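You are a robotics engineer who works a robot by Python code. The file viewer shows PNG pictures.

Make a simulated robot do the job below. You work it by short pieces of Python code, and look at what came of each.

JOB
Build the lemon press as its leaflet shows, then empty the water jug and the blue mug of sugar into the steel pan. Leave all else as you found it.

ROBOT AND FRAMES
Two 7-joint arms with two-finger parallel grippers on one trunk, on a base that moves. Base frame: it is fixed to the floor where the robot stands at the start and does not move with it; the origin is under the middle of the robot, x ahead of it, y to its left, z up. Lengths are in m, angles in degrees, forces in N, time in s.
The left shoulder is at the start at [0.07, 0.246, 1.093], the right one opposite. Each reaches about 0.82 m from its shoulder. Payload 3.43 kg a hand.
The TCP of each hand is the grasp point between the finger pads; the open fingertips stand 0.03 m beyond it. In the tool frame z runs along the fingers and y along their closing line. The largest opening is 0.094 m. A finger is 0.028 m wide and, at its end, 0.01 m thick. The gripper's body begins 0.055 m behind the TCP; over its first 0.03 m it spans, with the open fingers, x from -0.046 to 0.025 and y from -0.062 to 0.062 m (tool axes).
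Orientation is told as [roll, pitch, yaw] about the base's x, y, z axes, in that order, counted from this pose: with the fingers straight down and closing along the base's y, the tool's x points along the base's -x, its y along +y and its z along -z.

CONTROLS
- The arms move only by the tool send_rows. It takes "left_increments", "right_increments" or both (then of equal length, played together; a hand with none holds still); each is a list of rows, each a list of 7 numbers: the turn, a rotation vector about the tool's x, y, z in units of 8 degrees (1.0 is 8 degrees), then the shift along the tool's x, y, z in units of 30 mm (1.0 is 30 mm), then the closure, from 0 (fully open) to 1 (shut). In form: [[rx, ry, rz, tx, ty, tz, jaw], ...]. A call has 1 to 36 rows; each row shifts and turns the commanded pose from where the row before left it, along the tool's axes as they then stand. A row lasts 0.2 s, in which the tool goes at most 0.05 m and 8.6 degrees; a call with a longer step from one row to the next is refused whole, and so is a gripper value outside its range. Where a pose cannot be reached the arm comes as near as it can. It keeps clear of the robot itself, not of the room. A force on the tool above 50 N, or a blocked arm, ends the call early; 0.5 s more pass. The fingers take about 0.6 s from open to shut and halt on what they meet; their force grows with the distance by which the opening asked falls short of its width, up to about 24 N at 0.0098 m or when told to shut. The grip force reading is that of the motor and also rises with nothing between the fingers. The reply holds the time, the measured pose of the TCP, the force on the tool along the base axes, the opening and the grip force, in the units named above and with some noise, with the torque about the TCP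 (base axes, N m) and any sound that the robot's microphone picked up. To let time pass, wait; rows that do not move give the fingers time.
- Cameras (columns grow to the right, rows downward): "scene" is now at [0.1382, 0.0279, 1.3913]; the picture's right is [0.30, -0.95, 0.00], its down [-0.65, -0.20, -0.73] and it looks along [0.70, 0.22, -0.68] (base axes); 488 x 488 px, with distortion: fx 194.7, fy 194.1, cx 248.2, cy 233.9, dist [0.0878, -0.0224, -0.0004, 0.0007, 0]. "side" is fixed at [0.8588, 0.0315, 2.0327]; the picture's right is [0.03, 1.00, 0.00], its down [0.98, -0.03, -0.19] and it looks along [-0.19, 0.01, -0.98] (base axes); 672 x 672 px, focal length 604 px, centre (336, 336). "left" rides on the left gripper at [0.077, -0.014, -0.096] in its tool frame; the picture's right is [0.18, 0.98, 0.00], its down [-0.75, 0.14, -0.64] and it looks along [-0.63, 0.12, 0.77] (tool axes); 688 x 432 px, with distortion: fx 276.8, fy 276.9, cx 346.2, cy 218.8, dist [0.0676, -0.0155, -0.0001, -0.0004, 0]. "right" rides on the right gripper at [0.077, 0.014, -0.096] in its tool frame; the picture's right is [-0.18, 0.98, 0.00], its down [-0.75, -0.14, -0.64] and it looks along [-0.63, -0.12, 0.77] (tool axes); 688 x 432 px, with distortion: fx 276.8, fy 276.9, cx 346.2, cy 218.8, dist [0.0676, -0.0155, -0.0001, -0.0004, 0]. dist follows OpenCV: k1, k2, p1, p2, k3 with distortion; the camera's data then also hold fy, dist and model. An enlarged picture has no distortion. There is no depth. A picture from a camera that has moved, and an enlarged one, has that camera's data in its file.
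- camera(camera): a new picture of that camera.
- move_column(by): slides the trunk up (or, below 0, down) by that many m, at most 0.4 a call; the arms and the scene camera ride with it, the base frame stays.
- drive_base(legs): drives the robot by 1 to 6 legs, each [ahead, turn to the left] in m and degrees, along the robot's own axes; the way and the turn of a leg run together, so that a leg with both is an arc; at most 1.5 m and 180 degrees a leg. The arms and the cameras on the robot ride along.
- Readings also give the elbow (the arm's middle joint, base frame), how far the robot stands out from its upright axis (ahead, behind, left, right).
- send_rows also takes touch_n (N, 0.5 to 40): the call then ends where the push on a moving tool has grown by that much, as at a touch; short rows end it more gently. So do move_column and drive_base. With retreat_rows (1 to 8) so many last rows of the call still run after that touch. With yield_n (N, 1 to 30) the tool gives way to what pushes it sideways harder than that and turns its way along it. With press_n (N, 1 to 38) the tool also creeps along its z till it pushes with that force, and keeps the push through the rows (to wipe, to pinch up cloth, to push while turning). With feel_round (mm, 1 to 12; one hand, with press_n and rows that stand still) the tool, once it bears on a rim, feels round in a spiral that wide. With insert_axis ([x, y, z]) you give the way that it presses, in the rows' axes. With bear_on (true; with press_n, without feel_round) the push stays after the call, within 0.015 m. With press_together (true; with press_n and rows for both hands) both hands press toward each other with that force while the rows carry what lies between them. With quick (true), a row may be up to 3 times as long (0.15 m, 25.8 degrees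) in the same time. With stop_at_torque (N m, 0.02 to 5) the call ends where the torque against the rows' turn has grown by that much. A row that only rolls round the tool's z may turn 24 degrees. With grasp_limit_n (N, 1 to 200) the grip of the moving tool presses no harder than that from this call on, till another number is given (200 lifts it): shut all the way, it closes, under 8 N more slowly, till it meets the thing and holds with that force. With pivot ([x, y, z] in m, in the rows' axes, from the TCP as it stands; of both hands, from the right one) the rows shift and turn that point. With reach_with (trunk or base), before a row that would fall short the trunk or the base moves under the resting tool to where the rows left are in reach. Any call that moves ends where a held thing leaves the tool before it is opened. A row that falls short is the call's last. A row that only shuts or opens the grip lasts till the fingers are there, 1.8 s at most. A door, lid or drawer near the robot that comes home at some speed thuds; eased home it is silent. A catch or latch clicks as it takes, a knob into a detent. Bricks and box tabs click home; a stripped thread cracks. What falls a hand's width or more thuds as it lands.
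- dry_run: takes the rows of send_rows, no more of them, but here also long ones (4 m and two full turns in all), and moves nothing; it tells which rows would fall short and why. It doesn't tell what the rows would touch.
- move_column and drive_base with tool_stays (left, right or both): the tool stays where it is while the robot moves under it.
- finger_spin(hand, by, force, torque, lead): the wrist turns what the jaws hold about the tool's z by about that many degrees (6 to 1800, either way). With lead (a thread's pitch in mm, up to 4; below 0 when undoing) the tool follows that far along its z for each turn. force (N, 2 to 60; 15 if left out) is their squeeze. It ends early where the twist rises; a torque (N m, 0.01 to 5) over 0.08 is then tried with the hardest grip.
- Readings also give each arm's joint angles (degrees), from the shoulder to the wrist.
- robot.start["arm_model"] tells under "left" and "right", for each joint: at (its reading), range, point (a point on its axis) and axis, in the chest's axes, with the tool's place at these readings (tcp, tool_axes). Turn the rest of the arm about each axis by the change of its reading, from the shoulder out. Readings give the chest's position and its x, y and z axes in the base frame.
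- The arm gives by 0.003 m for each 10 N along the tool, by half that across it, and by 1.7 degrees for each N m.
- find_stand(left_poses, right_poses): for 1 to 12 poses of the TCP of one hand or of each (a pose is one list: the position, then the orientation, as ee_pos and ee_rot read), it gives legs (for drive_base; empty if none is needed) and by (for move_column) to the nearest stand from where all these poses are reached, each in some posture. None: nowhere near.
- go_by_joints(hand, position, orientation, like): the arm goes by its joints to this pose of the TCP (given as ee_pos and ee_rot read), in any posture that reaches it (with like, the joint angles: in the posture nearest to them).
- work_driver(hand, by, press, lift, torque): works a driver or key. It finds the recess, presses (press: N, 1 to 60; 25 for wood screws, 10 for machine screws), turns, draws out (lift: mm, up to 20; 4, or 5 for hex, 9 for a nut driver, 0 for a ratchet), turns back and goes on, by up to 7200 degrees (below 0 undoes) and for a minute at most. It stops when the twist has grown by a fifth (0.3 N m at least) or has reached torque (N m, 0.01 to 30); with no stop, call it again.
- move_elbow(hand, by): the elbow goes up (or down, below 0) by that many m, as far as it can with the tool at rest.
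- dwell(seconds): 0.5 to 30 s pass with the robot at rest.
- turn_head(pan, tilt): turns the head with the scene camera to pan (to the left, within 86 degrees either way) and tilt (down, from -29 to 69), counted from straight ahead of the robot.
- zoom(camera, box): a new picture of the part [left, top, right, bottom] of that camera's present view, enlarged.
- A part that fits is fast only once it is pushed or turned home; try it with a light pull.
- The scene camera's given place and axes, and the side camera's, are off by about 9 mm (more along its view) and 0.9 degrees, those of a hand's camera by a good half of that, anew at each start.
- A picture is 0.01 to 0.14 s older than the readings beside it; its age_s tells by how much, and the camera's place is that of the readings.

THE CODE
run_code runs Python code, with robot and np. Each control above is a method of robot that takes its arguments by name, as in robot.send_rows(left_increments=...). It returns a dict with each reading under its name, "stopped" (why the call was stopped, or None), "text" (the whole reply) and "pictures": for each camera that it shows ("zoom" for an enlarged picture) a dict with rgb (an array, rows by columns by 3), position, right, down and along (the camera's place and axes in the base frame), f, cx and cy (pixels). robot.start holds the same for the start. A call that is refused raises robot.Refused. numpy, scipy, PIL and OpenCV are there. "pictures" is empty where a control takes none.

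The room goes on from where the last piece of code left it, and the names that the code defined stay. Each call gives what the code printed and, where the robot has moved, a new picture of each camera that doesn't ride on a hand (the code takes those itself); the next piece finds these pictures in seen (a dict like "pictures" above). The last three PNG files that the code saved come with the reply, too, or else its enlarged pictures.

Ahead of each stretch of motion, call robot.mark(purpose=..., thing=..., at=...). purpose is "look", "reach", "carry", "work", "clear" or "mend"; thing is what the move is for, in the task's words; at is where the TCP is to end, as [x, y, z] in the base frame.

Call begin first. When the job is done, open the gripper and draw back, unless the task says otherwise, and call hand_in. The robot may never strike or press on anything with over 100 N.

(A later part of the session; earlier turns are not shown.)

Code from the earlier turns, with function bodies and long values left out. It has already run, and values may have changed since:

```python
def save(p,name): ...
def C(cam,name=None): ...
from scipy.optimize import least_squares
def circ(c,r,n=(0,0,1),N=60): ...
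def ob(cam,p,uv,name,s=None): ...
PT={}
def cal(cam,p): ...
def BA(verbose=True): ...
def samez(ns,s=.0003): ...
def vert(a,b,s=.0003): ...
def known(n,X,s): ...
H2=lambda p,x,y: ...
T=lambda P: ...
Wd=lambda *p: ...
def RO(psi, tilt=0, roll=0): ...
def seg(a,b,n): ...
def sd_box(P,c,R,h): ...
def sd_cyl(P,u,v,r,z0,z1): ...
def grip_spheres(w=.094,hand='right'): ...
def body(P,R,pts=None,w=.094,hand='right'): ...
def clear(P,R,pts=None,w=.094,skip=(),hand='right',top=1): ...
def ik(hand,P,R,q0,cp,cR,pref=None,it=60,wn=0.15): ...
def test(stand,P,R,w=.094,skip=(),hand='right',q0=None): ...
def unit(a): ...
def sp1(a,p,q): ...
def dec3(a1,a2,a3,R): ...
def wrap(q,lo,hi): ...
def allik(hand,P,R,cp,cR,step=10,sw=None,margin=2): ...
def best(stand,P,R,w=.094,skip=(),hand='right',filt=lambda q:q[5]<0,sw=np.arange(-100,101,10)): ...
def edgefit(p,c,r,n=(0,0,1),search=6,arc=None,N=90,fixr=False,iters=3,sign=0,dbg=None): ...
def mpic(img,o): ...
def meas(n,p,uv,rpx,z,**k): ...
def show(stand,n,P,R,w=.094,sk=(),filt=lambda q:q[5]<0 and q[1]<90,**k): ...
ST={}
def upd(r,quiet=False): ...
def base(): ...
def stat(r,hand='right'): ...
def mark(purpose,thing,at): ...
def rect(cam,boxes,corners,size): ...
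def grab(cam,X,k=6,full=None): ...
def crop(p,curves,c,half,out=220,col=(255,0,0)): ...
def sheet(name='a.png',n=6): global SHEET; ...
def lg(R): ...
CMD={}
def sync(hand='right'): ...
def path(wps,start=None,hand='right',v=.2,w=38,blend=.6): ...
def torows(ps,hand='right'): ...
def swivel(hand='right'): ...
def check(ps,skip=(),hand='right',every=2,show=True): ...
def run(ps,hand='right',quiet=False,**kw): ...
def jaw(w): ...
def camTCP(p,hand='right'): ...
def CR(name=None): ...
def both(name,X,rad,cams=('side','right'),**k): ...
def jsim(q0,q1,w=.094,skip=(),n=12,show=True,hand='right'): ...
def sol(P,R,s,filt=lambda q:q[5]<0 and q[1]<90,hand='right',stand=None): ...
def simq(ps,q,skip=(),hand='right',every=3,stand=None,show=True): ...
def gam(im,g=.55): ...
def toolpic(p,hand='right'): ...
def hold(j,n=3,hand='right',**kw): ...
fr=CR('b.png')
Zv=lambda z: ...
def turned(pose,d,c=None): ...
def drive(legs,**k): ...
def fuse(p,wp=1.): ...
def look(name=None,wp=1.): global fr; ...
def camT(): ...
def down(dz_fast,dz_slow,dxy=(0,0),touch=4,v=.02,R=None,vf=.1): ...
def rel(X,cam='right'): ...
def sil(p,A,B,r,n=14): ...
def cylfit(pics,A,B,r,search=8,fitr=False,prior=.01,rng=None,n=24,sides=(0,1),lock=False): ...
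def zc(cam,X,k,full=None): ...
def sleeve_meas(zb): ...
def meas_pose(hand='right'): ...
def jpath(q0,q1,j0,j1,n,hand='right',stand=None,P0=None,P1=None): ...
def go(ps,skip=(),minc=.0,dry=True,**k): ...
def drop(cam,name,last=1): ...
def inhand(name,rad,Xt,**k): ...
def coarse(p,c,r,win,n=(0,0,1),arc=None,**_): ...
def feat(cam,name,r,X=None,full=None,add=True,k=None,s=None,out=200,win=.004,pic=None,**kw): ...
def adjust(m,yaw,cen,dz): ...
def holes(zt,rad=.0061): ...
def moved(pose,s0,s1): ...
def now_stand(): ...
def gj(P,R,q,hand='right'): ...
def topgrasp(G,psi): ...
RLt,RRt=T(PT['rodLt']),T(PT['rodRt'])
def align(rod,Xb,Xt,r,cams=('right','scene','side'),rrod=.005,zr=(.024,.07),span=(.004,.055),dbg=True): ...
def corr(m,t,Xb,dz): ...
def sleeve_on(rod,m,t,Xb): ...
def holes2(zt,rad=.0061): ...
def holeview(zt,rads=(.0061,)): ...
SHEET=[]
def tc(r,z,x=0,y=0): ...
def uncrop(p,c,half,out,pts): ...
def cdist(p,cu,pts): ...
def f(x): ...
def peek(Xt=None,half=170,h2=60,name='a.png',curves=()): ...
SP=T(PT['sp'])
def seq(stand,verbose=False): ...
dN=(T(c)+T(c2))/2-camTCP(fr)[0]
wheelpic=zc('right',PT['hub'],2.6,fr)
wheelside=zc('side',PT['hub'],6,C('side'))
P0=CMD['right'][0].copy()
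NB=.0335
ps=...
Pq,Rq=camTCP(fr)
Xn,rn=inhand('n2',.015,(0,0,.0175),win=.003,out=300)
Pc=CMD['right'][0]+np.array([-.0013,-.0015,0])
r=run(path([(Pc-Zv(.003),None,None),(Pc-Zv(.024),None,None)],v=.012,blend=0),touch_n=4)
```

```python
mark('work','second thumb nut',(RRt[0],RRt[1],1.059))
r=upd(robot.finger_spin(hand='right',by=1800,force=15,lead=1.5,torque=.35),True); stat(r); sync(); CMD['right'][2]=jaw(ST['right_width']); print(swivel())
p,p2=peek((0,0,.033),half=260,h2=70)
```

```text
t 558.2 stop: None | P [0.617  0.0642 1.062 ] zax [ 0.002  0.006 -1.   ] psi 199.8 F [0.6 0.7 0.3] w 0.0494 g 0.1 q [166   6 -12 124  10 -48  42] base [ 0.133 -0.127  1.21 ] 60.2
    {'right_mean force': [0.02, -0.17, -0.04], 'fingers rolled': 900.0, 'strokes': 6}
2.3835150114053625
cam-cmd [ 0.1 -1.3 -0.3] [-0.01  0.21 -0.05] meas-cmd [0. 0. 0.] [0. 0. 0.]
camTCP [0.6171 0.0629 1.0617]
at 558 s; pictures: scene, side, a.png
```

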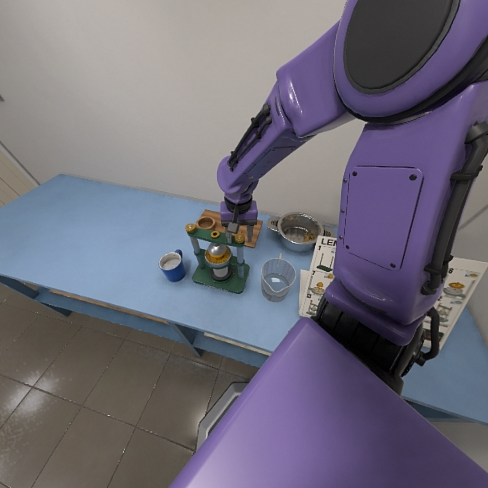

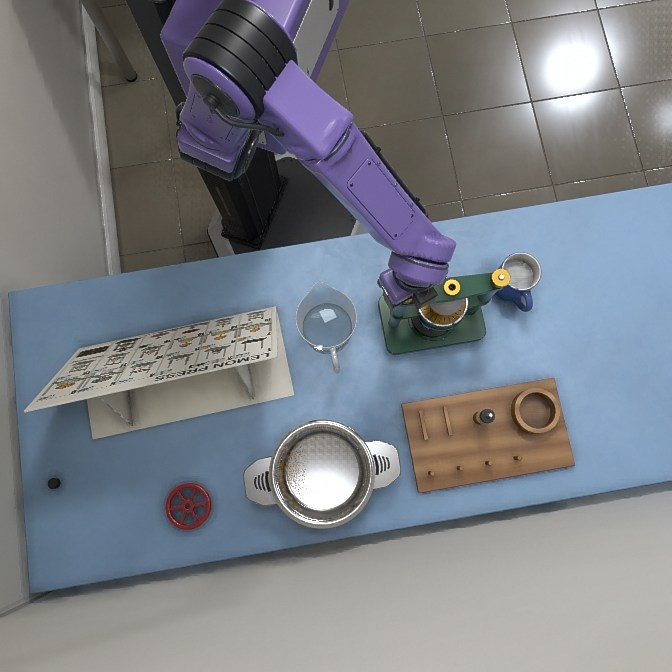

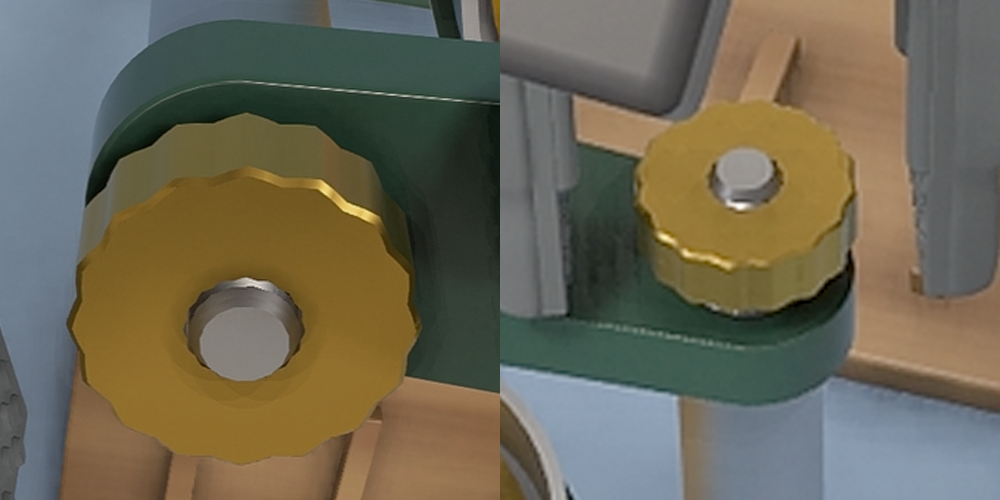

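```python
r=upd(robot.finger_spin(hand='right',by=1080,force=15,lead=1.5,torque=.35),True); stat(r); sync(); CMD['right'][2]=jaw(ST['right_width']); print(swivel())
p,p2=peek((0,0,.033),half=260,h2=70)
```

```text
t 606.7 stop: the twist at the wrist rose to the torque asked for | P [0.6169 0.0639 1.0591] zax [-0.007  0.001 -1.   ] psi 184.3 F [0.4 0.2 1.3] w 0.0489 g 0.0 q [166   8 -11 124   6 -48  60] base [ 0.134 -0.127  1.209] 60.2
    {'right_mean force': [-0.22, 0.03, 0.15], 'fingers rolled': 553.0, 'strokes': 6}
4.5553842638865945
cam-cmd [ 1.7 -0.9 -2.1] [0.03 0.04 0.05] meas-cmd [0. 0. 0.] [0. 0. 0.]
camTCP [0.6186 0.063  1.057 ]
at 607 s; pictures: scene, side, a.png
```

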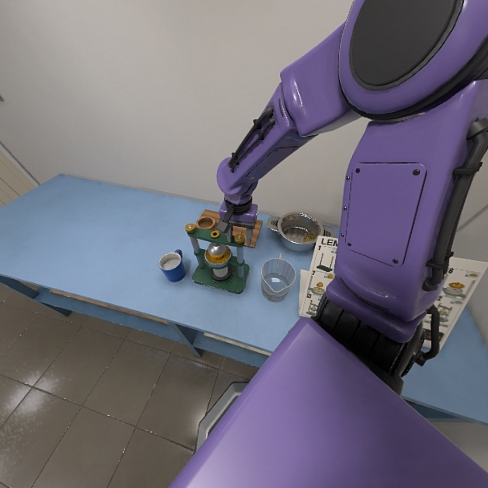

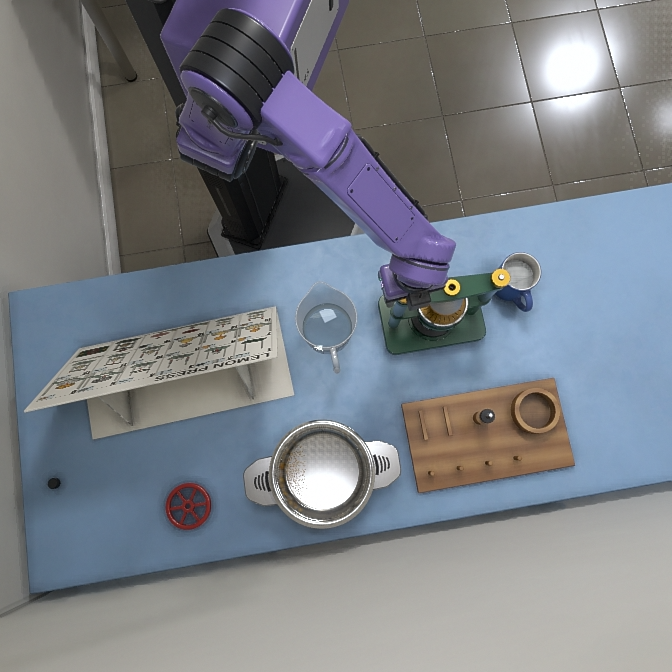

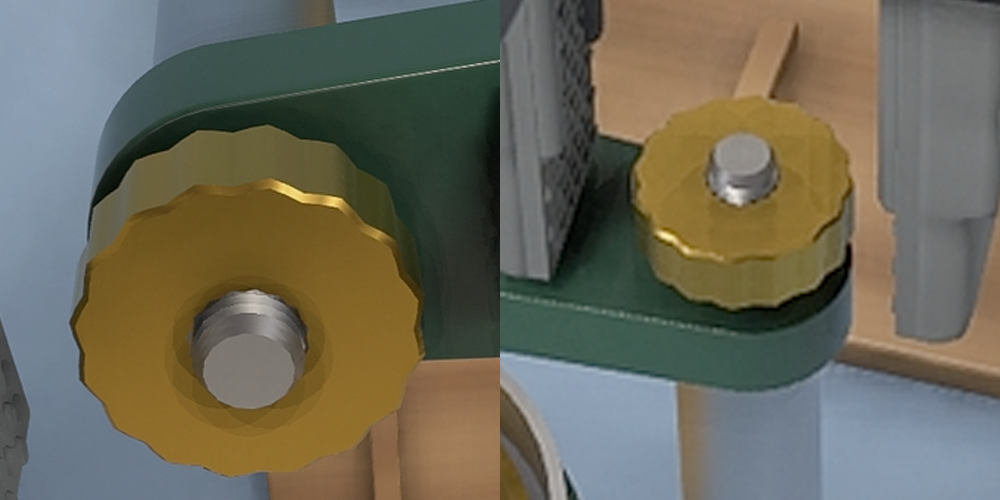

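```python
Pc=CMD['right'][0].copy()
mark('reach','spindle',(SP[0],SP[1],.8775))
ps=path([((Pc[0],Pc[1],1.10),RO(184),jaw(.046),.1),((.76,.15,1.09),RO(180),jaw(.042)),((SP[0]-.005,SP[1]-.002,.99),None,None),((SP[0],SP[1],.915),None,None,.12)],v=.2)
q=simq(ps,ST['right_joint angles'],skip=('table','rodR','bar','spindle'),every=3)
r=go(ps,skip=('table','rodR','bar','spindle'))
look('a.png'); print(camTCP(fr)[0]); SHEET.clear()
c,_=feat('right','sp',.0035,full=fr,add=False,win=.004,out=300)
c2,_=feat('right','knob',.0133,X=Wd([SP[0],SP[1],.866]),full=fr,add=False,win=.004,out=300)
print(T(c)-camTCP(fr)[0],T(c2)-camTCP(fr)[0])
sheet('b.png')
```

```text
2 [0.623 0.067 1.084] [169   7 -11 122   8 -54  62] e0.000 sw5 (0.049, 'slR', 'hand')
   5 [0.696 0.111 1.094] [157  11 -12 102  11 -63  64] e0.000 sw5 (0.083, 'slR', 'hand')
   8 [0.783 0.165 1.057] [136  16  -9  73  14 -71  64] e0.000 sw5 (0.125, 'rodL', 'hand')
   11 [0.831 0.195 0.974] [113  19  -4  49  17 -74  63] e0.000 sw3 (0.108, 'rodL', 'hand')
   14 [0.837 0.198 0.919] [103  20  -2  40  18 -73  62] e0.000 sw2 (0.08, 'stand', 'hand')
   15 [0.838 0.198 0.915] [102  20  -2  39  18 -73  61] e0.000 sw2 (0.076, 'stand', 'hand')
worst (0.029, 'slR', 'hand', 0) rows 16 maxerr 0.000 maxdq 10
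worst (0.029, 'slR', 'hand', 0) rows 16 maxerr 0.000 maxdq 10
t 610.5 stop: None | P [0.8383 0.1975 0.9154] zax [ 0.002  0.    -1.   ] psi 180.1 F [-0.7 -0.6  0.4] w 0.0427 g 0.1 q [102  19  -3  39  20 -73  61] base [ 0.134 -0.127  1.209] 60.2
    {"right joints allow a turn about the tool's z of": [120.0, -250.0]}
    err mm [ 0.7 -0.9  0.4] deg 0.18 swivel 1
cam-cmd [-0.4  0.9 -1. ] [ 0.   -0.16  0.05] meas-cmd [ 0.7 -0.9  0.4] [ 0.   -0.1   0.15]
[0.8371 0.1992 0.914 ]
right sp [0.8358 0.2018 0.8878] d [-1.7  3.5] D 6.8 e 0.37
right knob [0.8352 0.2015 0.866 ] d [-2.3  3.2] D 27.0 e 0.73
[-0.0013  0.0026 -0.0262] [-0.0019  0.0023 -0.048 ]
at 610 s; pictures: scene, side, a.png, b.png
```

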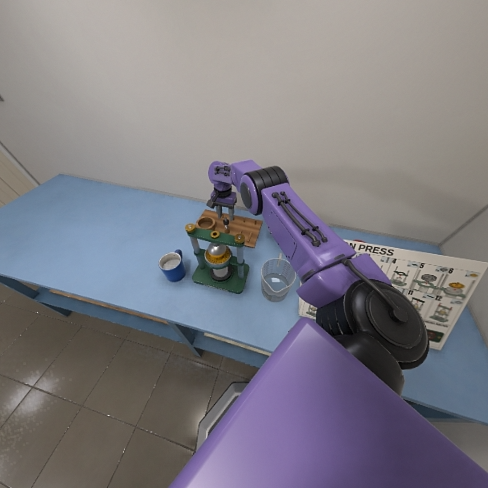

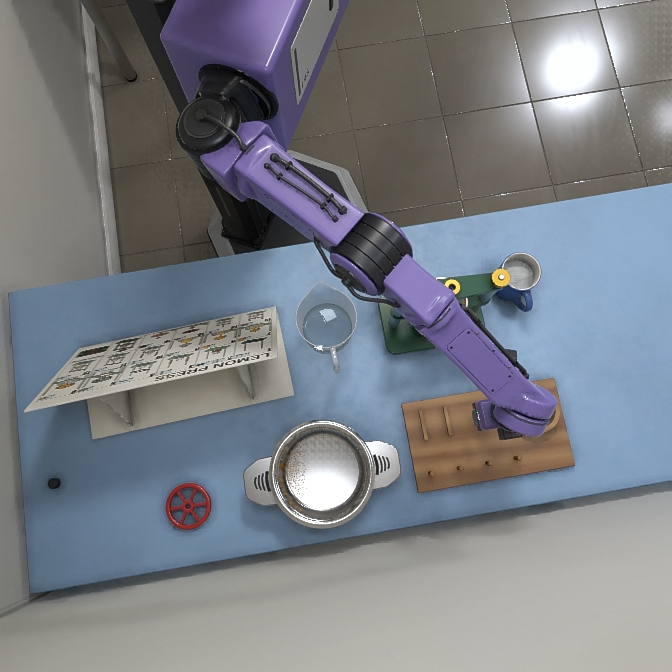

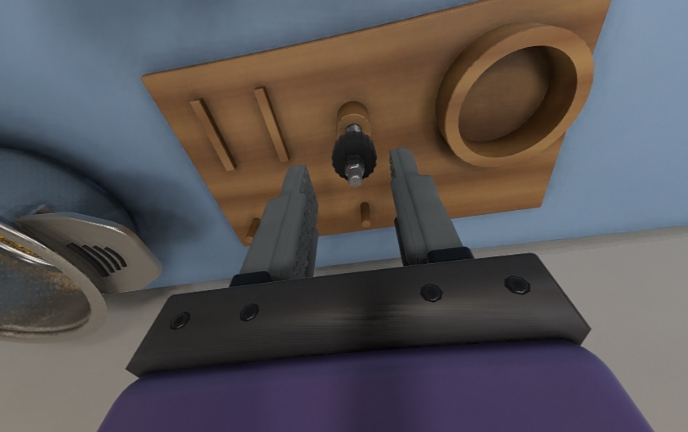

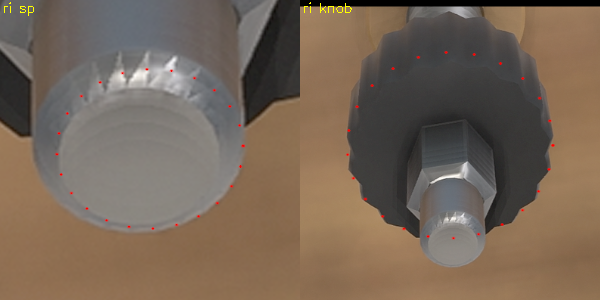

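```python
Pc=CMD['right'][0]+np.array([-.0012,.002,0]); Pc[2]=.879
r=run(path([(Pc+Zv(.015),None,None),(Pc,None,None)],v=.05,blend=.3),quiet=True)
look(); SHEET.clear(); zt=camTCP(fr)[0][2]
print(inhand('knob',.0134,(0,0,zt-.866),win=.003,out=300)); print(inhand('stud',.003,(0,0,zt-.888),win=.002,out=300))
sheet('b.png')
```

```text
cam-cmd [1.2 0.1 1.3] [-0.01 -0.01  0.05] meas-cmd [ 1.3 -0.1  2. ] [-0.   -0.01  0.08]
right knob [0.8371 0.1999 0.866 ] d [-0.5 -0.5] D 27.2 e 0.86
(array([ 0.0005, -0.0005,  0.0143]), np.float64(0.013593492965980994))
right stud [0.8379 0.1998 0.888 ] d [ 0.3 -0.7] D 6.0 e 0.28
(array([-0.0003, -0.0007, -0.0077]), np.float64(0.0029877786857608613))
at 612 s; pictures: scene, side, b.png
```

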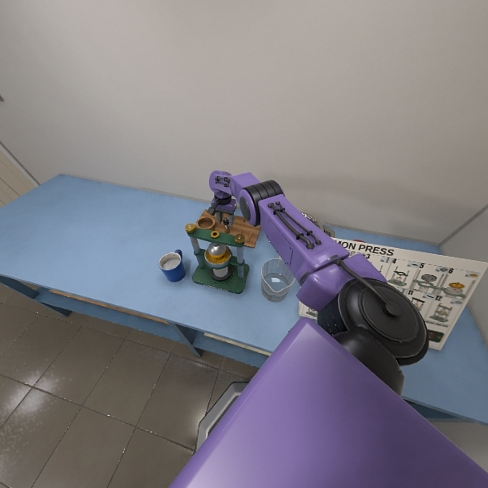

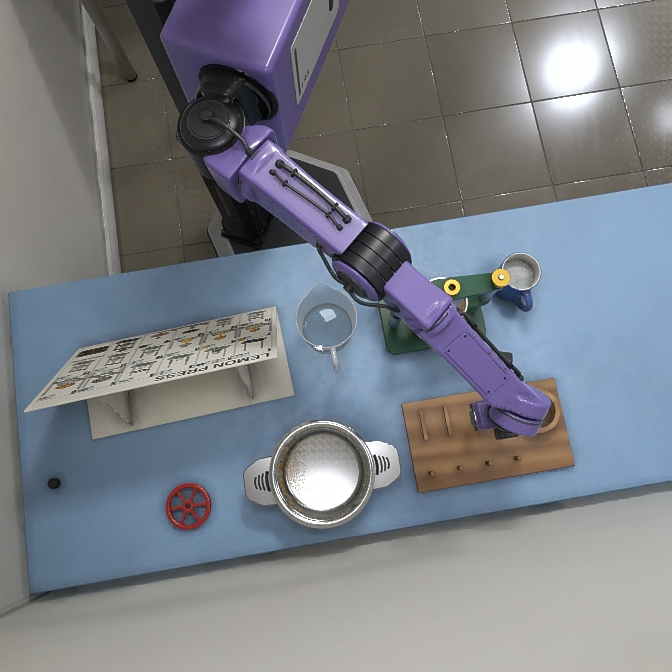

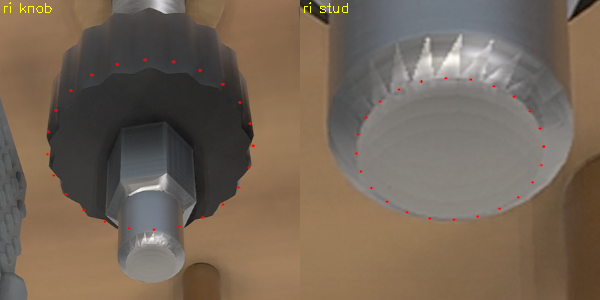

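```python
r=hold(1,1,quiet=True); stat(r)
P0=CMD['right'][0].copy(); BOSS=np.array([.6173,.145,1.033]); SB=.089
mark('carry','spindle',(BOSS[0],BOSS[1],1.09))
r=run(path([(P0+Zv(.036),None,None)],v=.025,blend=0),touch_n=8)
if not r['stopped']:
    ps=path([((.825,.195,1.02),None,None),((.76,.18,1.135),None,None),((BOSS[0]+.01,BOSS[1],1.142),RO(200),None),((BOSS[0],BOSS[1],1.130),None,None,.05)],v=.2)
    q=simq(ps,ST['right_joint angles'],skip=('table','spindle'),every=3)
    r=go(ps,skip=('table','spindle'))
    p,p2=peek((0,0,.07),half=260,h2=110)
```

```text
t 612.6 stop: None | P [0.8378 0.2004 0.881 ] zax [ 0.002  0.    -1.   ] psi 180.1 F [-0.3 -1.   0.6] w 0.0272 g 24.3 q [ 94  19  -2  32  21 -73  61] base [ 0.134 -0.127  1.209] 60.2
    {'right_mean force': [0.28, 0.25, 0.34], "right joints allow a turn about the tool's z of": [110.0, -240.0]}
t 614.7 stop: None | P [0.8359 0.2    0.9151] zax [ 0.002  0.    -1.   ] psi 180.1 F [ 0.5  0.6 -1.1] w 0.0272 g 24.0 q [102  19  -3  39  20 -73  61] base [ 0.134 -0.127  1.209] 60.2
    {"right joints allow a turn about the tool's z of": [120.0, -250.0]}
    err mm [-1.4 -0.3 -1. ] deg 0.04 swivel 1
   2 [0.83  0.197 0.975] [113  18  -5  49  18 -74  63] e0.000 sw2 (0.103, 'bar', 'hand')
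   5 [0.789 0.187 1.084] [134  15  -8  65  18 -79  67] e0.000 sw4 (0.143, 'bar', 'hand')
   8 [0.701 0.165 1.138] [153  10  -7  88  15 -75  64] e0.000 sw5 (0.1, 'bar', 'hand')
   11 [0.623 0.145 1.135] [163   7  -2 105  12 -68  59] e0.000 sw6 (0.076, 'bar', 'hand')
   13 [0.617 0.145 1.13 ] [163   6  -2 106  12 -67  59] e0.000 sw6 (0.071, 'bar', 'hand')
worst (0.071, 'bar', 'hand', 13) rows 14 maxerr 0.000 maxdq 9
worst (0.071, 'bar', 'hand', 13) rows 14 maxerr 0.000 maxdq 9
t 617.9 stop: None | P [0.6165 0.1451 1.1296] zax [ 0.002  0.001 -1.   ] psi 199.8 F [0.1 0.1 0. ] w 0.027 g 23.8 q [164   7  -1 106  10 -67  60] base [ 0.134 -0.127  1.207] 60.0
    {"right joints allow a turn about the tool's z of": [120.0, -290.0]}
    err mm [-0.8  0.1 -0.4] deg 0.27 swivel 7
cam-cmd [ 0.1  0.2 -1.9] [ 0.02  0.04 -0.18] meas-cmd [-0.8  0.1 -0.4] [ 0.03 -0.09 -0.25]
camTCP [0.6174 0.1452 1.1281]
at 618 s; pictures: scene, side, a.png
```

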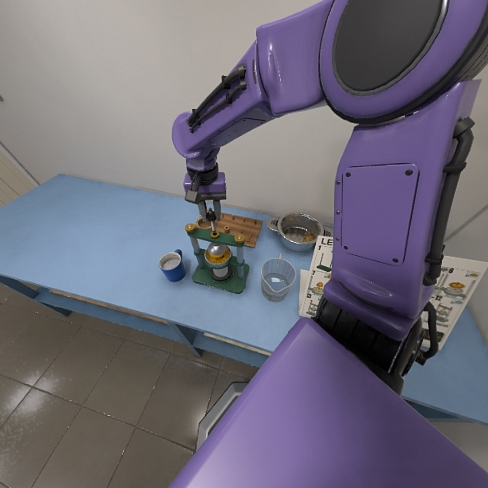

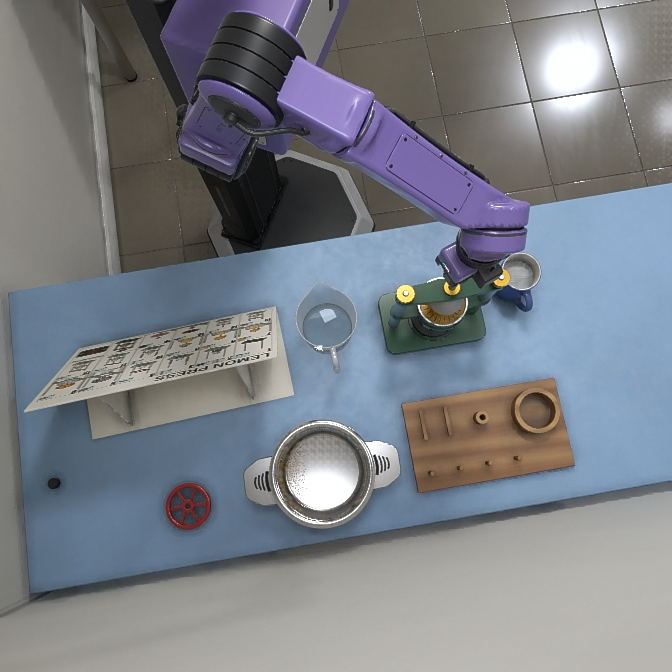

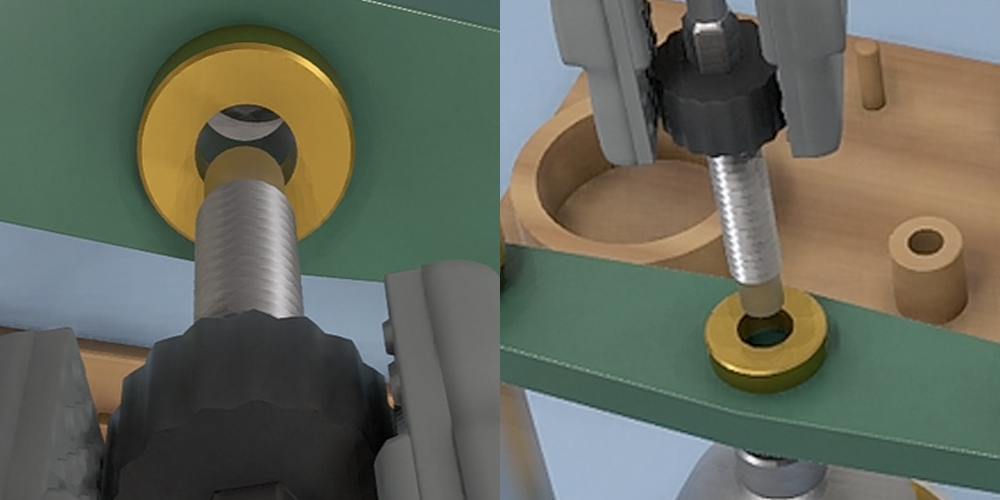

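```python
Pq,Rq=camTCP(fr); Xc=Wd(Pq+Rq@np.array((0,0,.07)))
# boss: same circle in both pictures for several heights
for z in (1.030,1.033,1.036):
    a,ra,ea=edgefit(p,Wd([.617,.145,z]),.0138,search=9,arc=[(100,300)]); b,rb,eb=edgefit(p2,Wd([.617,.145,z]),.0138,search=5)
    a2,ra2,_=edgefit(p,a,.0065,search=6,arc=[(100,300)]); b2,rb2,_=edgefit(p2,b,.0065,search=4,arc=[(90,320)])
    print(z,T(a),T(b),'bore',T(a2),T(b2),np.round([ra,rb,ra2,rb2],4))
ps_=zc('side',Wd(BOSS+Zv(.02)),6,C('side'))
o=cylfit([p,p2],Wd(Pq+Rq@[0,0,.077]),Wd(Pq+Rq@[0,0,.052]),.006,search=8,fitr=True); print('thread',Rq.T@(T(o[0])-Pq),Rq.T@(T(o[1])-Pq),o[2:])
h=uncrop(p,Xc,170,500,[(245,146),(215,157),(275,160)]); s_=uncrop(p2,Xc,110,500,[(263,318),(246,312),(280,310)])
def f(x):
    return np.r_[cdist(p,circ(Wd(x[:3]),.005),h),cdist(p2,circ(Wd(x[:3]),.005),s_)]
so=least_squares(f,Pq+Rq@[0,0,.089],x_scale=1e-3); print('tip',so.x,so.fun.round(1),Rq.T@(so.x-Pq))
cu=[circ(Wd(so.x),.005,N=16),circ(Wd(BOSS),.0065,N=16),circ(Wd(BOSS),.0138,N=24)]
save(np.hstack([gam(crop(p,cu,Wd(so.x),90,500),.8),gam(crop(p2,cu,Wd(so.x),45,500),.8),gam(crop(ps_,cu,Wd(so.x),90,500),.8)]),'a.png')
```

```text
1.03 [0.617  0.1451 1.03  ] [0.6186 0.1455 1.03  ] bore [0.6175 0.1449 1.03  ] [0.6191 0.1458 1.03  ] [0.0136 0.014  0.0065 0.0065]
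1.033 [0.6157 0.1448 1.033 ] [0.6162 0.1442 1.033 ] bore [0.6163 0.1447 1.033 ] [0.6167 0.1445 1.033 ] [0.0134 0.0139 0.0064 0.0065]
1.036 [0.6153 0.145  1.036 ] [0.6138 0.1429 1.036 ] bore [0.6151 0.1445 1.036 ] [0.6143 0.1431 1.036 ] [0.0134 0.0138 0.0063 0.0064]
thread [-0.0011 -0.0006  0.077 ] [-0.0014 -0.0004  0.052 ] (np.float64(0.005984298618687009), 0.2079928296484576, 70)
tip [0.6171 0.1445 1.0412] [ 0.1 -0.1  0.3  0.1 -1.   0.4] [ 0.0005 -0.0006  0.087 ]
at 618 s; pictures: a.png
```

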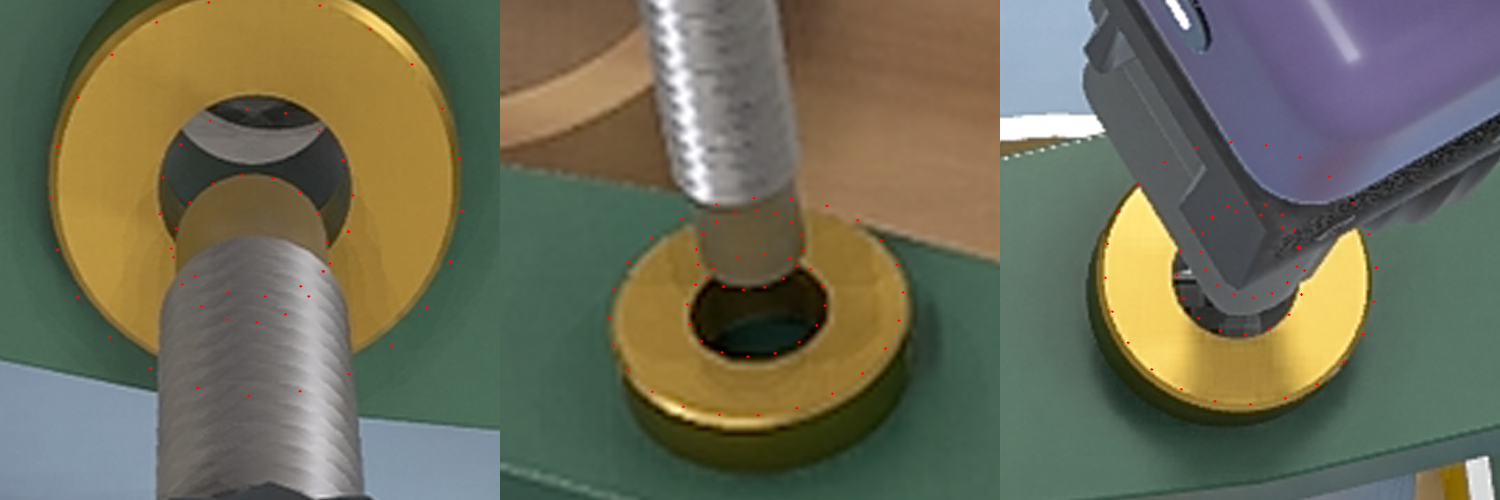

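```python
tipX=so.x.copy()
pk=zc('right',Wd([.6174,.146,.995]),6,fr); pk2=zc('scene',Wd([.6174,.146,.99]),6,C('scene'))
ck=Wd([.6174,.146,.995])
cu=[circ(Wd([.616,.1446,.995]),.010,N=24),circ(Wd([.616,.1446,.995]),.006,N=16)]
save(np.hstack([gam(crop(pk,cu,ck,90,700),.7),gam(crop(pk2,cu,ck,60,700),.7)]),'a.png')
```

```text
at 618 s; pictures: a.png
```

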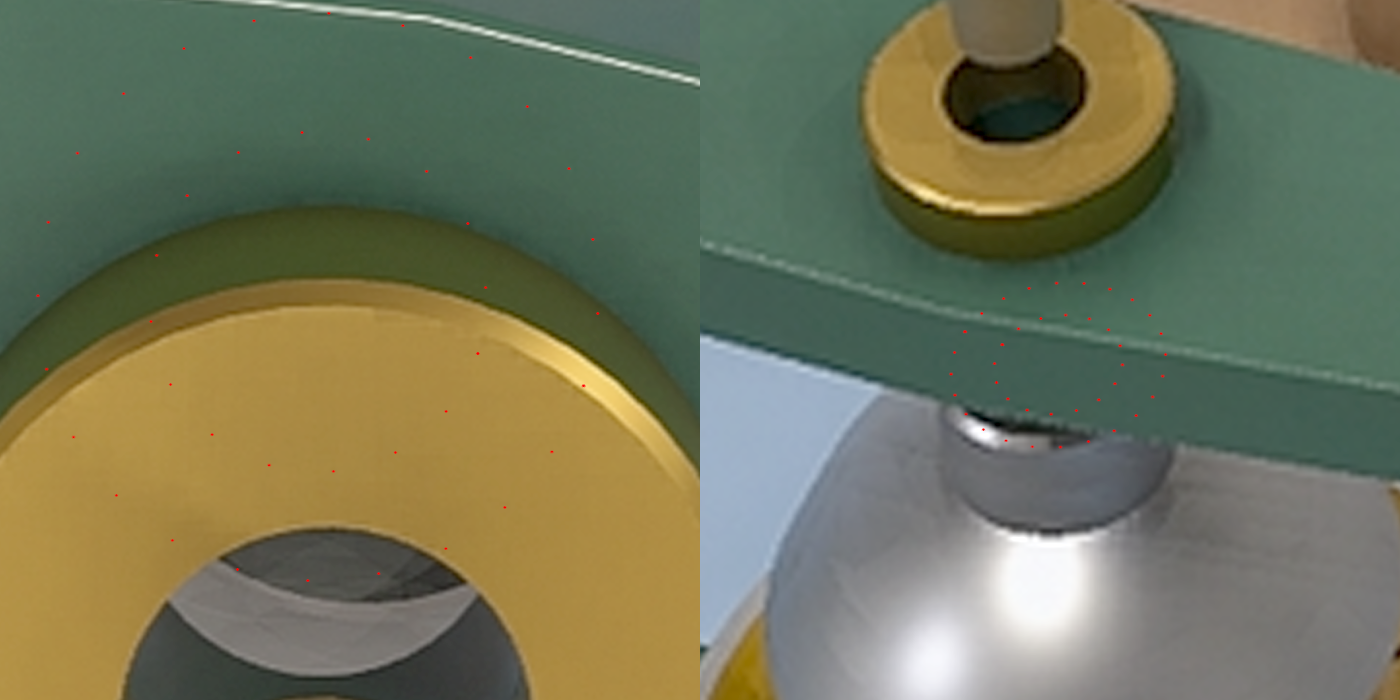

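```python
Pc=CMD['right'][0]+np.array([-.0009,0,0])
r=run(path([(Pc-Zv(.004),None,None),(Pc-Zv(.06),None,None)],v=.02,blend=0),touch_n=4)
p,p2=peek((0,0,.05),half=260,h2=130)
print('tip z',CMD['right'][0][2]-.087)
```

```text
t 619.9 stop: stopped in row 7 (right hand): the force on the tool changed by as much as was asked; the commanded pose now lies on the row's line, as far along as the tool got | P [0.616  0.1435 1.1097] zax [ 0.003  0.001 -1.   ] psi 199.8 F [2.5 0.8 0.9] w 0.027 g 24.4 q [162   7  -1 108   9 -63  58] base [ 0.134 -0.127  1.207] 60.2
    {"right joints allow a turn about the tool's z of": [110.0, -290.0], 'stopped in row 7 (right hand)': "the force on the tool changed by as much as was asked; the commanded pose now lies on the row's line, as far along as the tool got"}
    err mm [-0.2 -1.6 40.5] deg 0.21 swivel 6
    resynced
cam-cmd [-0.  -0.6 -0. ] [-0.08  0.14  0.05] meas-cmd [0. 0. 0.] [0. 0. 0.]
camTCP [0.6159 0.1429 1.1097]
tip z 1.022688893879583
at 620 s; pictures: scene, side, a.png
```

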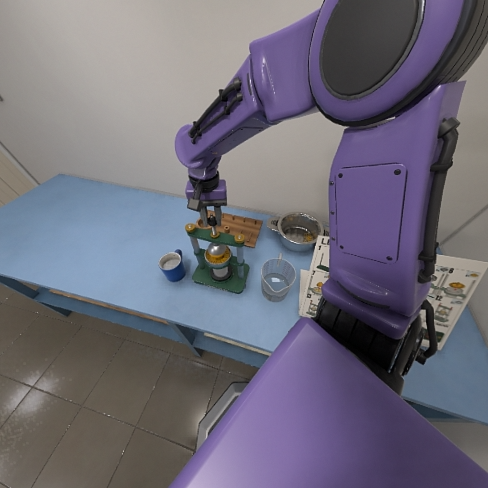

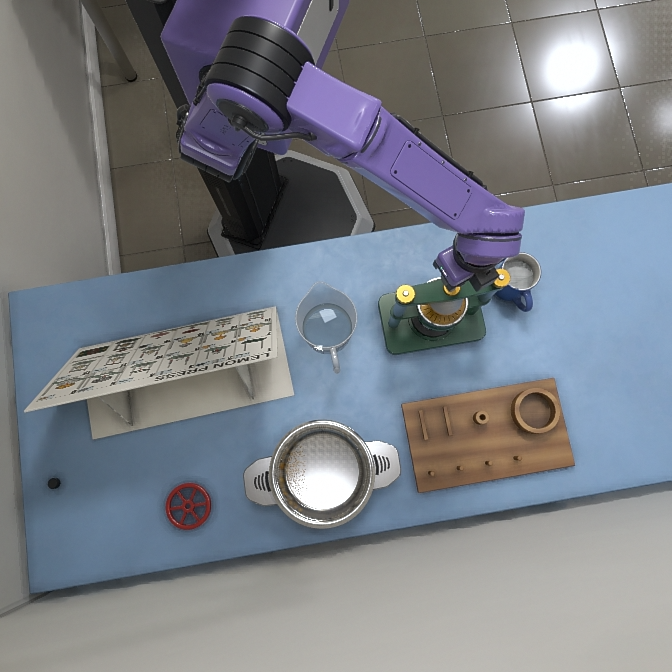

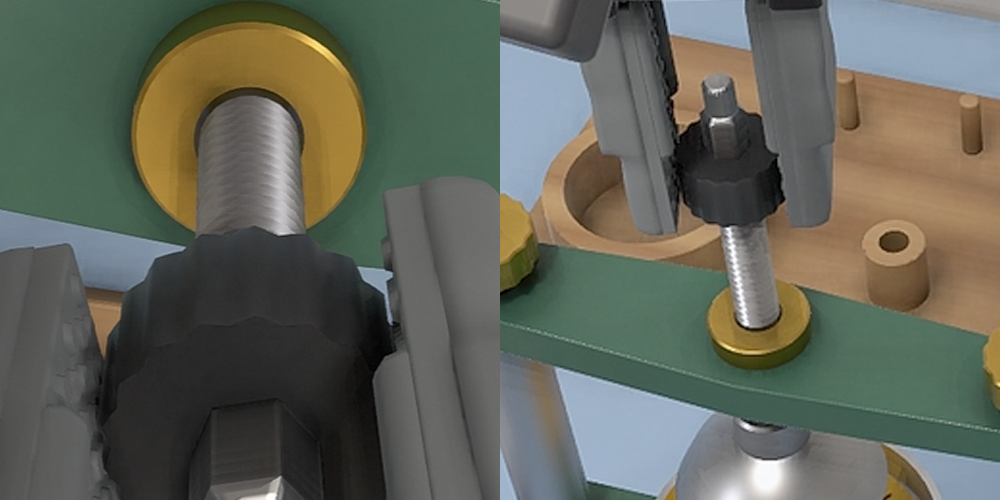

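```python
def knobz():
    SHEET.clear(); Pq,Rq=camTCP(fr); fs=C('scene')
    pa=zc('right',Wd(Pq+Rq@[0,0,-.007]),5,fr); pb=zc('scene',Wd(Pq+Rq@[0,0,-.007]),6,fs)
    c,rr=inhand('stud',.003,(0,0,-.0077),win=.004,out=200); print('stud in tool',c,rr); return c,rr
k0=knobz(); z0=CMD['right'][0][2]
mark('work','spindle',(BOSS[0],BOSS[1],1.08))
r=upd(robot.finger_spin(hand='right',by=900,force=15,lead=3,torque=.25),True); stat(r); sync(); CMD['right'][2]=jaw(ST['right_width']); print(swivel())
p,p2=peek((0,0,.04),half=300,h2=130); k1=knobz(); print(z0-CMD['right'][0][2])
```

```text
right stud [0.6164 0.1431 1.1174] d [0.4 0.2] D 6.0 e 0.47
stud in tool [-0.0005  0.     -0.0077] 0.0030204817865031406
t 684.0 stop: None | P [0.6178 0.1437 1.0992] zax [-0.004 -0.009 -1.   ] psi 199.7 F [ 0.3 -0.7  0.2] w 0.0421 g 0.1 q [159  21   7 107  -8 -67  73] base [ 0.133 -0.127  1.208] 60.2
    {'right_mean force': [0.06, 0.1, -0.56], 'fingers rolled': 900.0, 'strokes': 7}
22.294427525001577
cam-cmd [-0.1  0.9  0.8] [-0.05  0.19 -0.11] meas-cmd [0. 0. 0.] [0. 0. 0.]
camTCP [0.6177 0.1446 1.1   ]
right stud [0.615  0.1443 1.1077] d [-2.8 -0.4] D 5.9 e 0.50
stud in tool [ 0.0028  0.0006 -0.0077] 0.002959940131430951
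0.010224762256683562
at 684 s; pictures: scene, side, a.png
```

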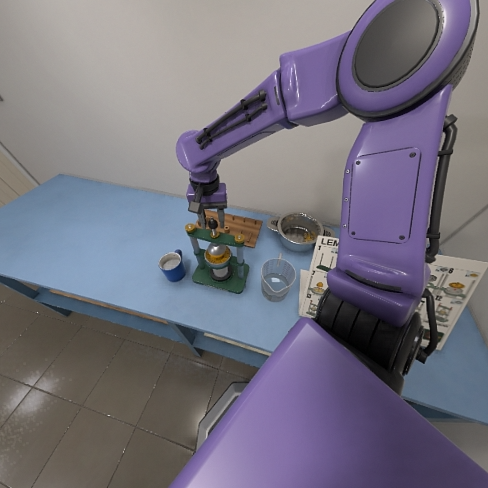

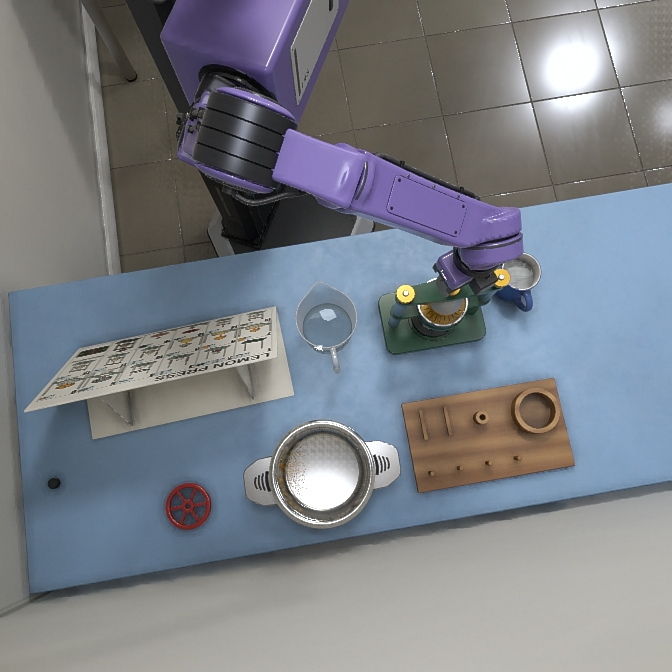

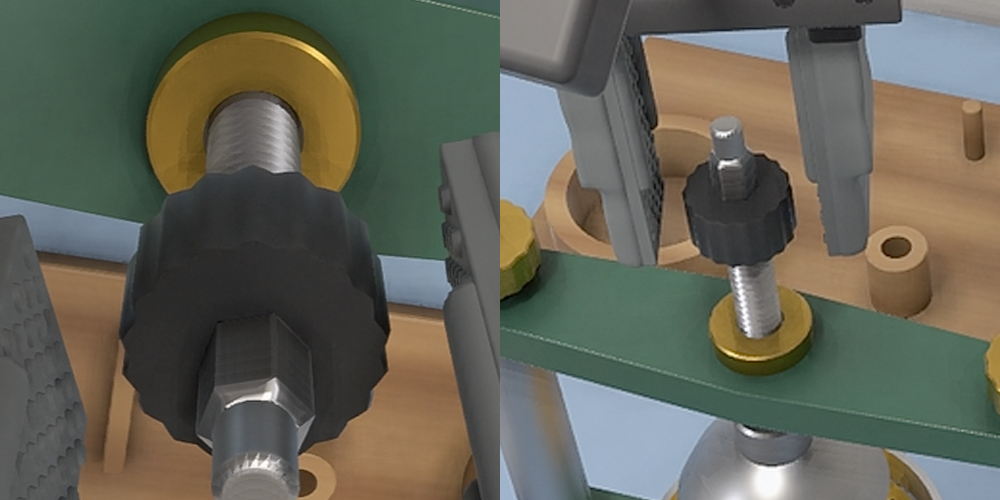

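```python
def studz(zg,show=True):
    fs=C('scene'); pb=zc('scene',Wd([.6165,.1445,1.065]),6,fs)
    b,rb,eb=edgefit(pb,Wd([.6165,.1445,1.034]),.0138,search=6,arc=[(70,330)]); b=T(b)
    pa=zc('right',Wd([b[0],b[1],zg]),5,fr); 
    s1,r1,e1=edgefit(pb,coarse(pb,Wd([b[0],b[1],zg]),.0036,.006),.0036,search=3)
    o=T(pb['position']); d=T(s1)-o; t=((b-o)[:2]@d[:2])/(d[:2]@d[:2]); X=o+t*d
    print('boss',b,'stud top',X,'r',round(r1,4))
    if show: save(gam(crop(pb,[circ(s1,r1,N=12),circ(Wd(b),rb,N=24)],Wd([b[0],b[1],1.05]),130,700),.7),'b.png')
    return X[2]
zs=studz(1.106)
```

```text
boss [0.6151 0.1437 1.034 ] stud top [0.6151 0.1436 1.1072] r 0.0034
at 684 s; pictures: b.png
```

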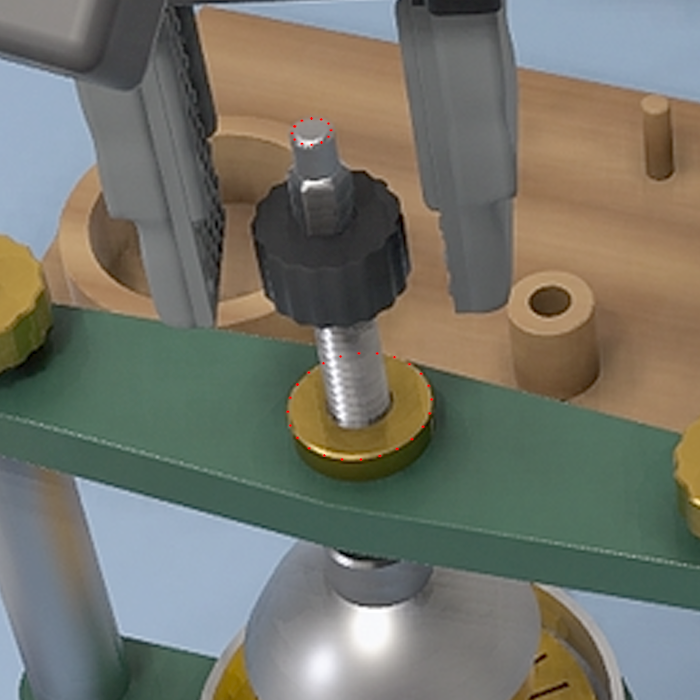

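```python
SHEET.clear(); fs=C('side')
feat('side','rodRt',.0038,full=fs,add=False,win=.003); feat('side','rodLt',.0038,full=fs,add=False,win=.003)
look(); Pq,Rq=camTCP(fr)
c,_=feat('right','boss',.0136,X=Wd([.6165,.1445,1.034]),full=fr,add=False,win=.003,arc=[(100,300)])
s,_=feat('right','stud',.003,X=Wd([.616,.1445,1.107]),full=fr,add=False,win=.004)
print(Pq,Rq.T@(T(c)-Pq),Rq.T@(T(s)-Pq)); sheet('a.png')
```

```text
side rodRt [0.6175 0.0633 1.0463] d [0.  0.2] D 8.0 e 0.22
side rodLt [0.6172 0.2271 1.0462] d [-0.2  0.2] D 7.9 e 0.24
cam-cmd [-0.1  0.6  0.5] [-0.04  0.13 -0.07] meas-cmd [ 0.  -0.3 -0.3] [ 0.02 -0.06  0.04]
right boss [0.6154 0.1443 1.034 ] d [-1.1 -0.2] D 27.6 e 0.20
right stud [0.6155 0.1444 1.107 ] d [-0.5 -0.1] D 6.0 e 0.49
[0.6177 0.1446 1.1   ] [0.0015 0.0009 0.066 ] [ 0.0022  0.0005 -0.007 ]
at 684 s; pictures: a.png
```

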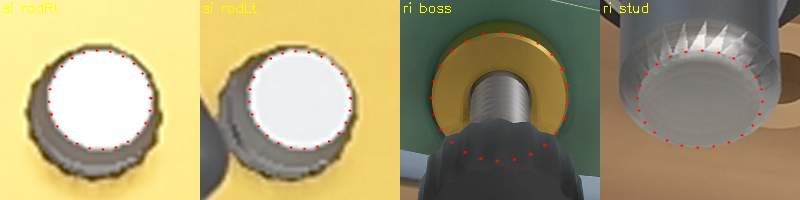

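```python
Pc=CMD['right'][0]+np.array([-.0018,-.0002,0])
run(path([(Pc,RO(200),None,.02)],blend=0),quiet=True)
r=upd(robot.finger_spin(hand='right',by=900,force=15,lead=3,torque=.25),True); stat(r); sync(); CMD['right'][2]=jaw(ST['right_width']); print(swivel())
p,p2=peek((0,0,.03),half=300,h2=130); zs2=studz(CMD['right'][0][2]+.007); print(zs-zs2)
```

```text
t 743.4 stop: None | P [0.6161 0.1438 1.0858] zax [ 0.007  0.001 -1.   ] psi 294.0 F [-0.1 -0.6 -0.1] w 0.042 g 0.1 q [145  50  34 108 -36 -88   9] base [ 0.134 -0.127  1.207] 60.2
    {'right_mean force': [-0.12, -0.18, 0.0], 'fingers rolled': 807.0, 'strokes': 6}
58.43784588037003
cam-cmd [-0.5  0.9  1.3] [-0.1   0.    0.02] meas-cmd [0. 0. 0.] [0. 0. 0.]
camTCP [0.6156 0.1447 1.0871]
boss [0.6155 0.1439 1.034 ] stud top [0.6157 0.1435 1.0999] r 0.0036
0.0073150871629465986
at 743 s; pictures: scene, side, a.png, b.png
```

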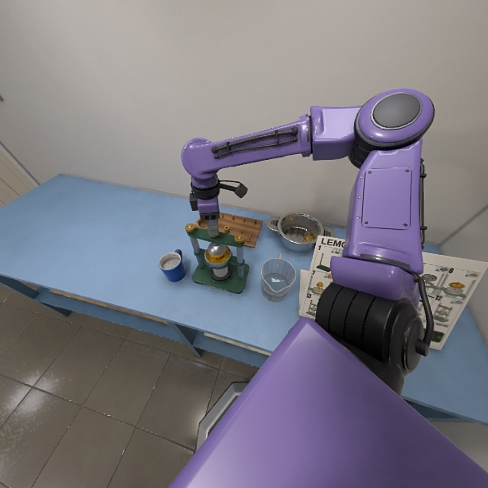

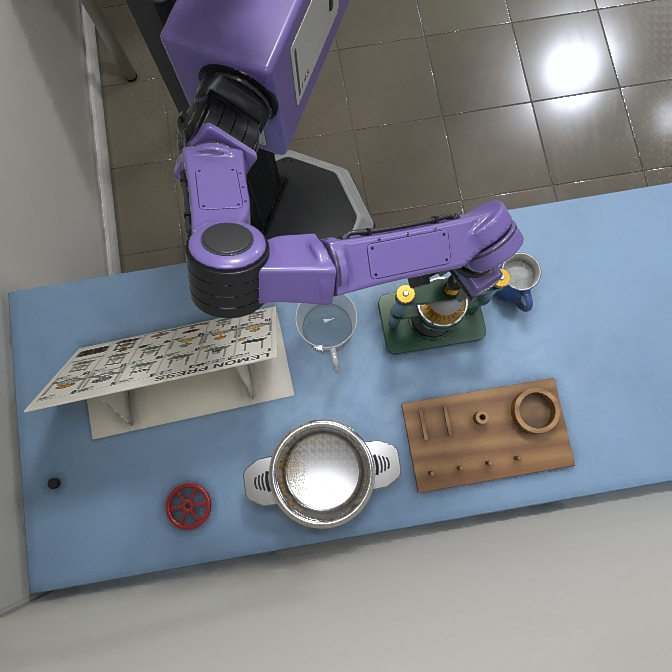

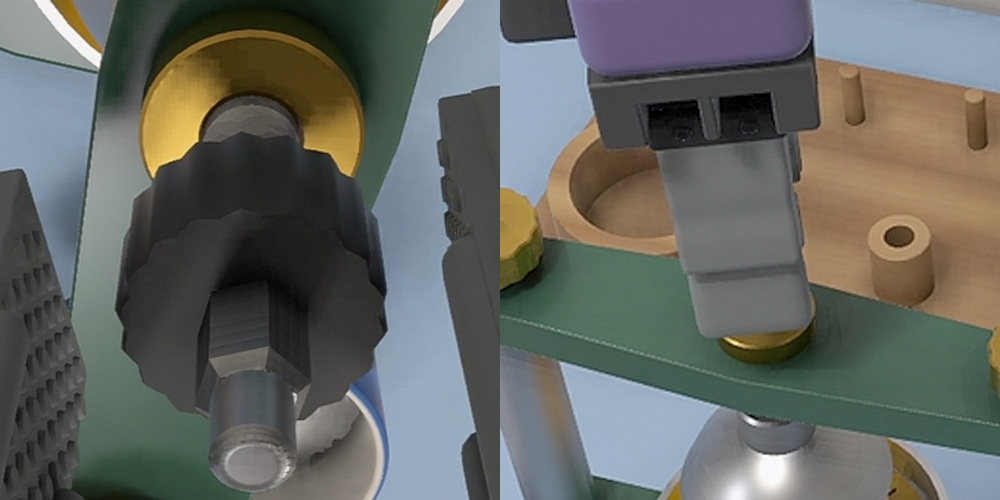

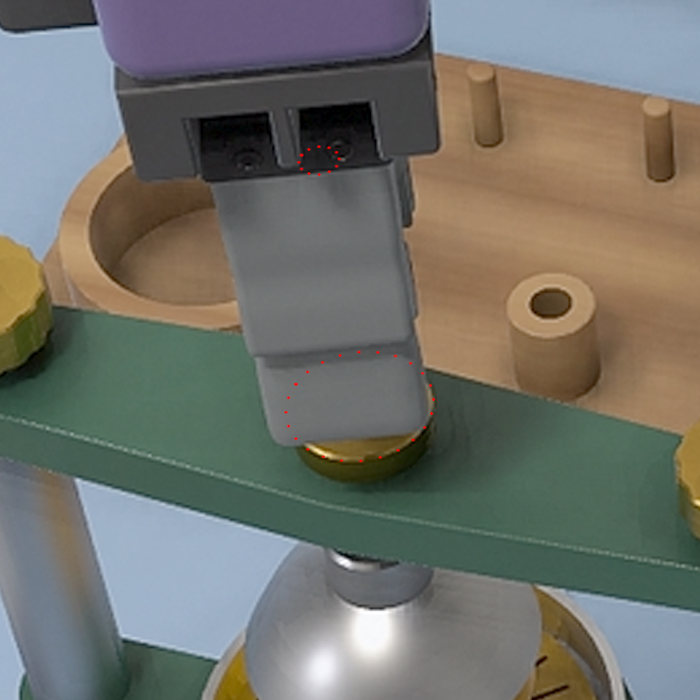

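```python
print(T(ST['right_elbow']))
r=upd(robot.finger_spin(hand='right',by=540,force=15,lead=4,torque=.25),True); stat(r); sync(); CMD['right'][2]=jaw(ST['right_width']); print(swivel(),T(ST['right_elbow']))
p,p2=peek((0,0,.03),half=300,h2=130); zs2=studz(CMD['right'][0][2]+.007); print(zs-zs2)
```

```text
[ 0.6291 -0.1805  1.3567]
t 758.2 stop: the twist at the wrist rose to the torque asked for | P [0.6163 0.1443 1.0856] zax [ 0.006 -0.004 -1.   ] psi 163.1 F [-0.  -0.8 -0.7] w 0.0425 g 0.0 q [159  14   3 108  -2 -61 102] base [ 0.133 -0.127  1.207] 60.2
    {'right_mean force': [-0.02, -0.24, 0.11], 'fingers rolled': 109.0, 'strokes': 3}
14.206479246899725 [ 0.5082 -0.1133  1.457 ]
cam-cmd [ 1.8 -1.1 -1.3] [-0.06 -0.06  0.12] meas-cmd [0. 0. 0.] [0. 0. 0.]
camTCP [0.618  0.1432 1.0843]
boss [0.6155 0.1437 1.034 ] stud top [0.6158 0.1431 1.0945] r 0.0039
0.012701461638229494
at 758 s; pictures: scene, side, a.png, b.png
```

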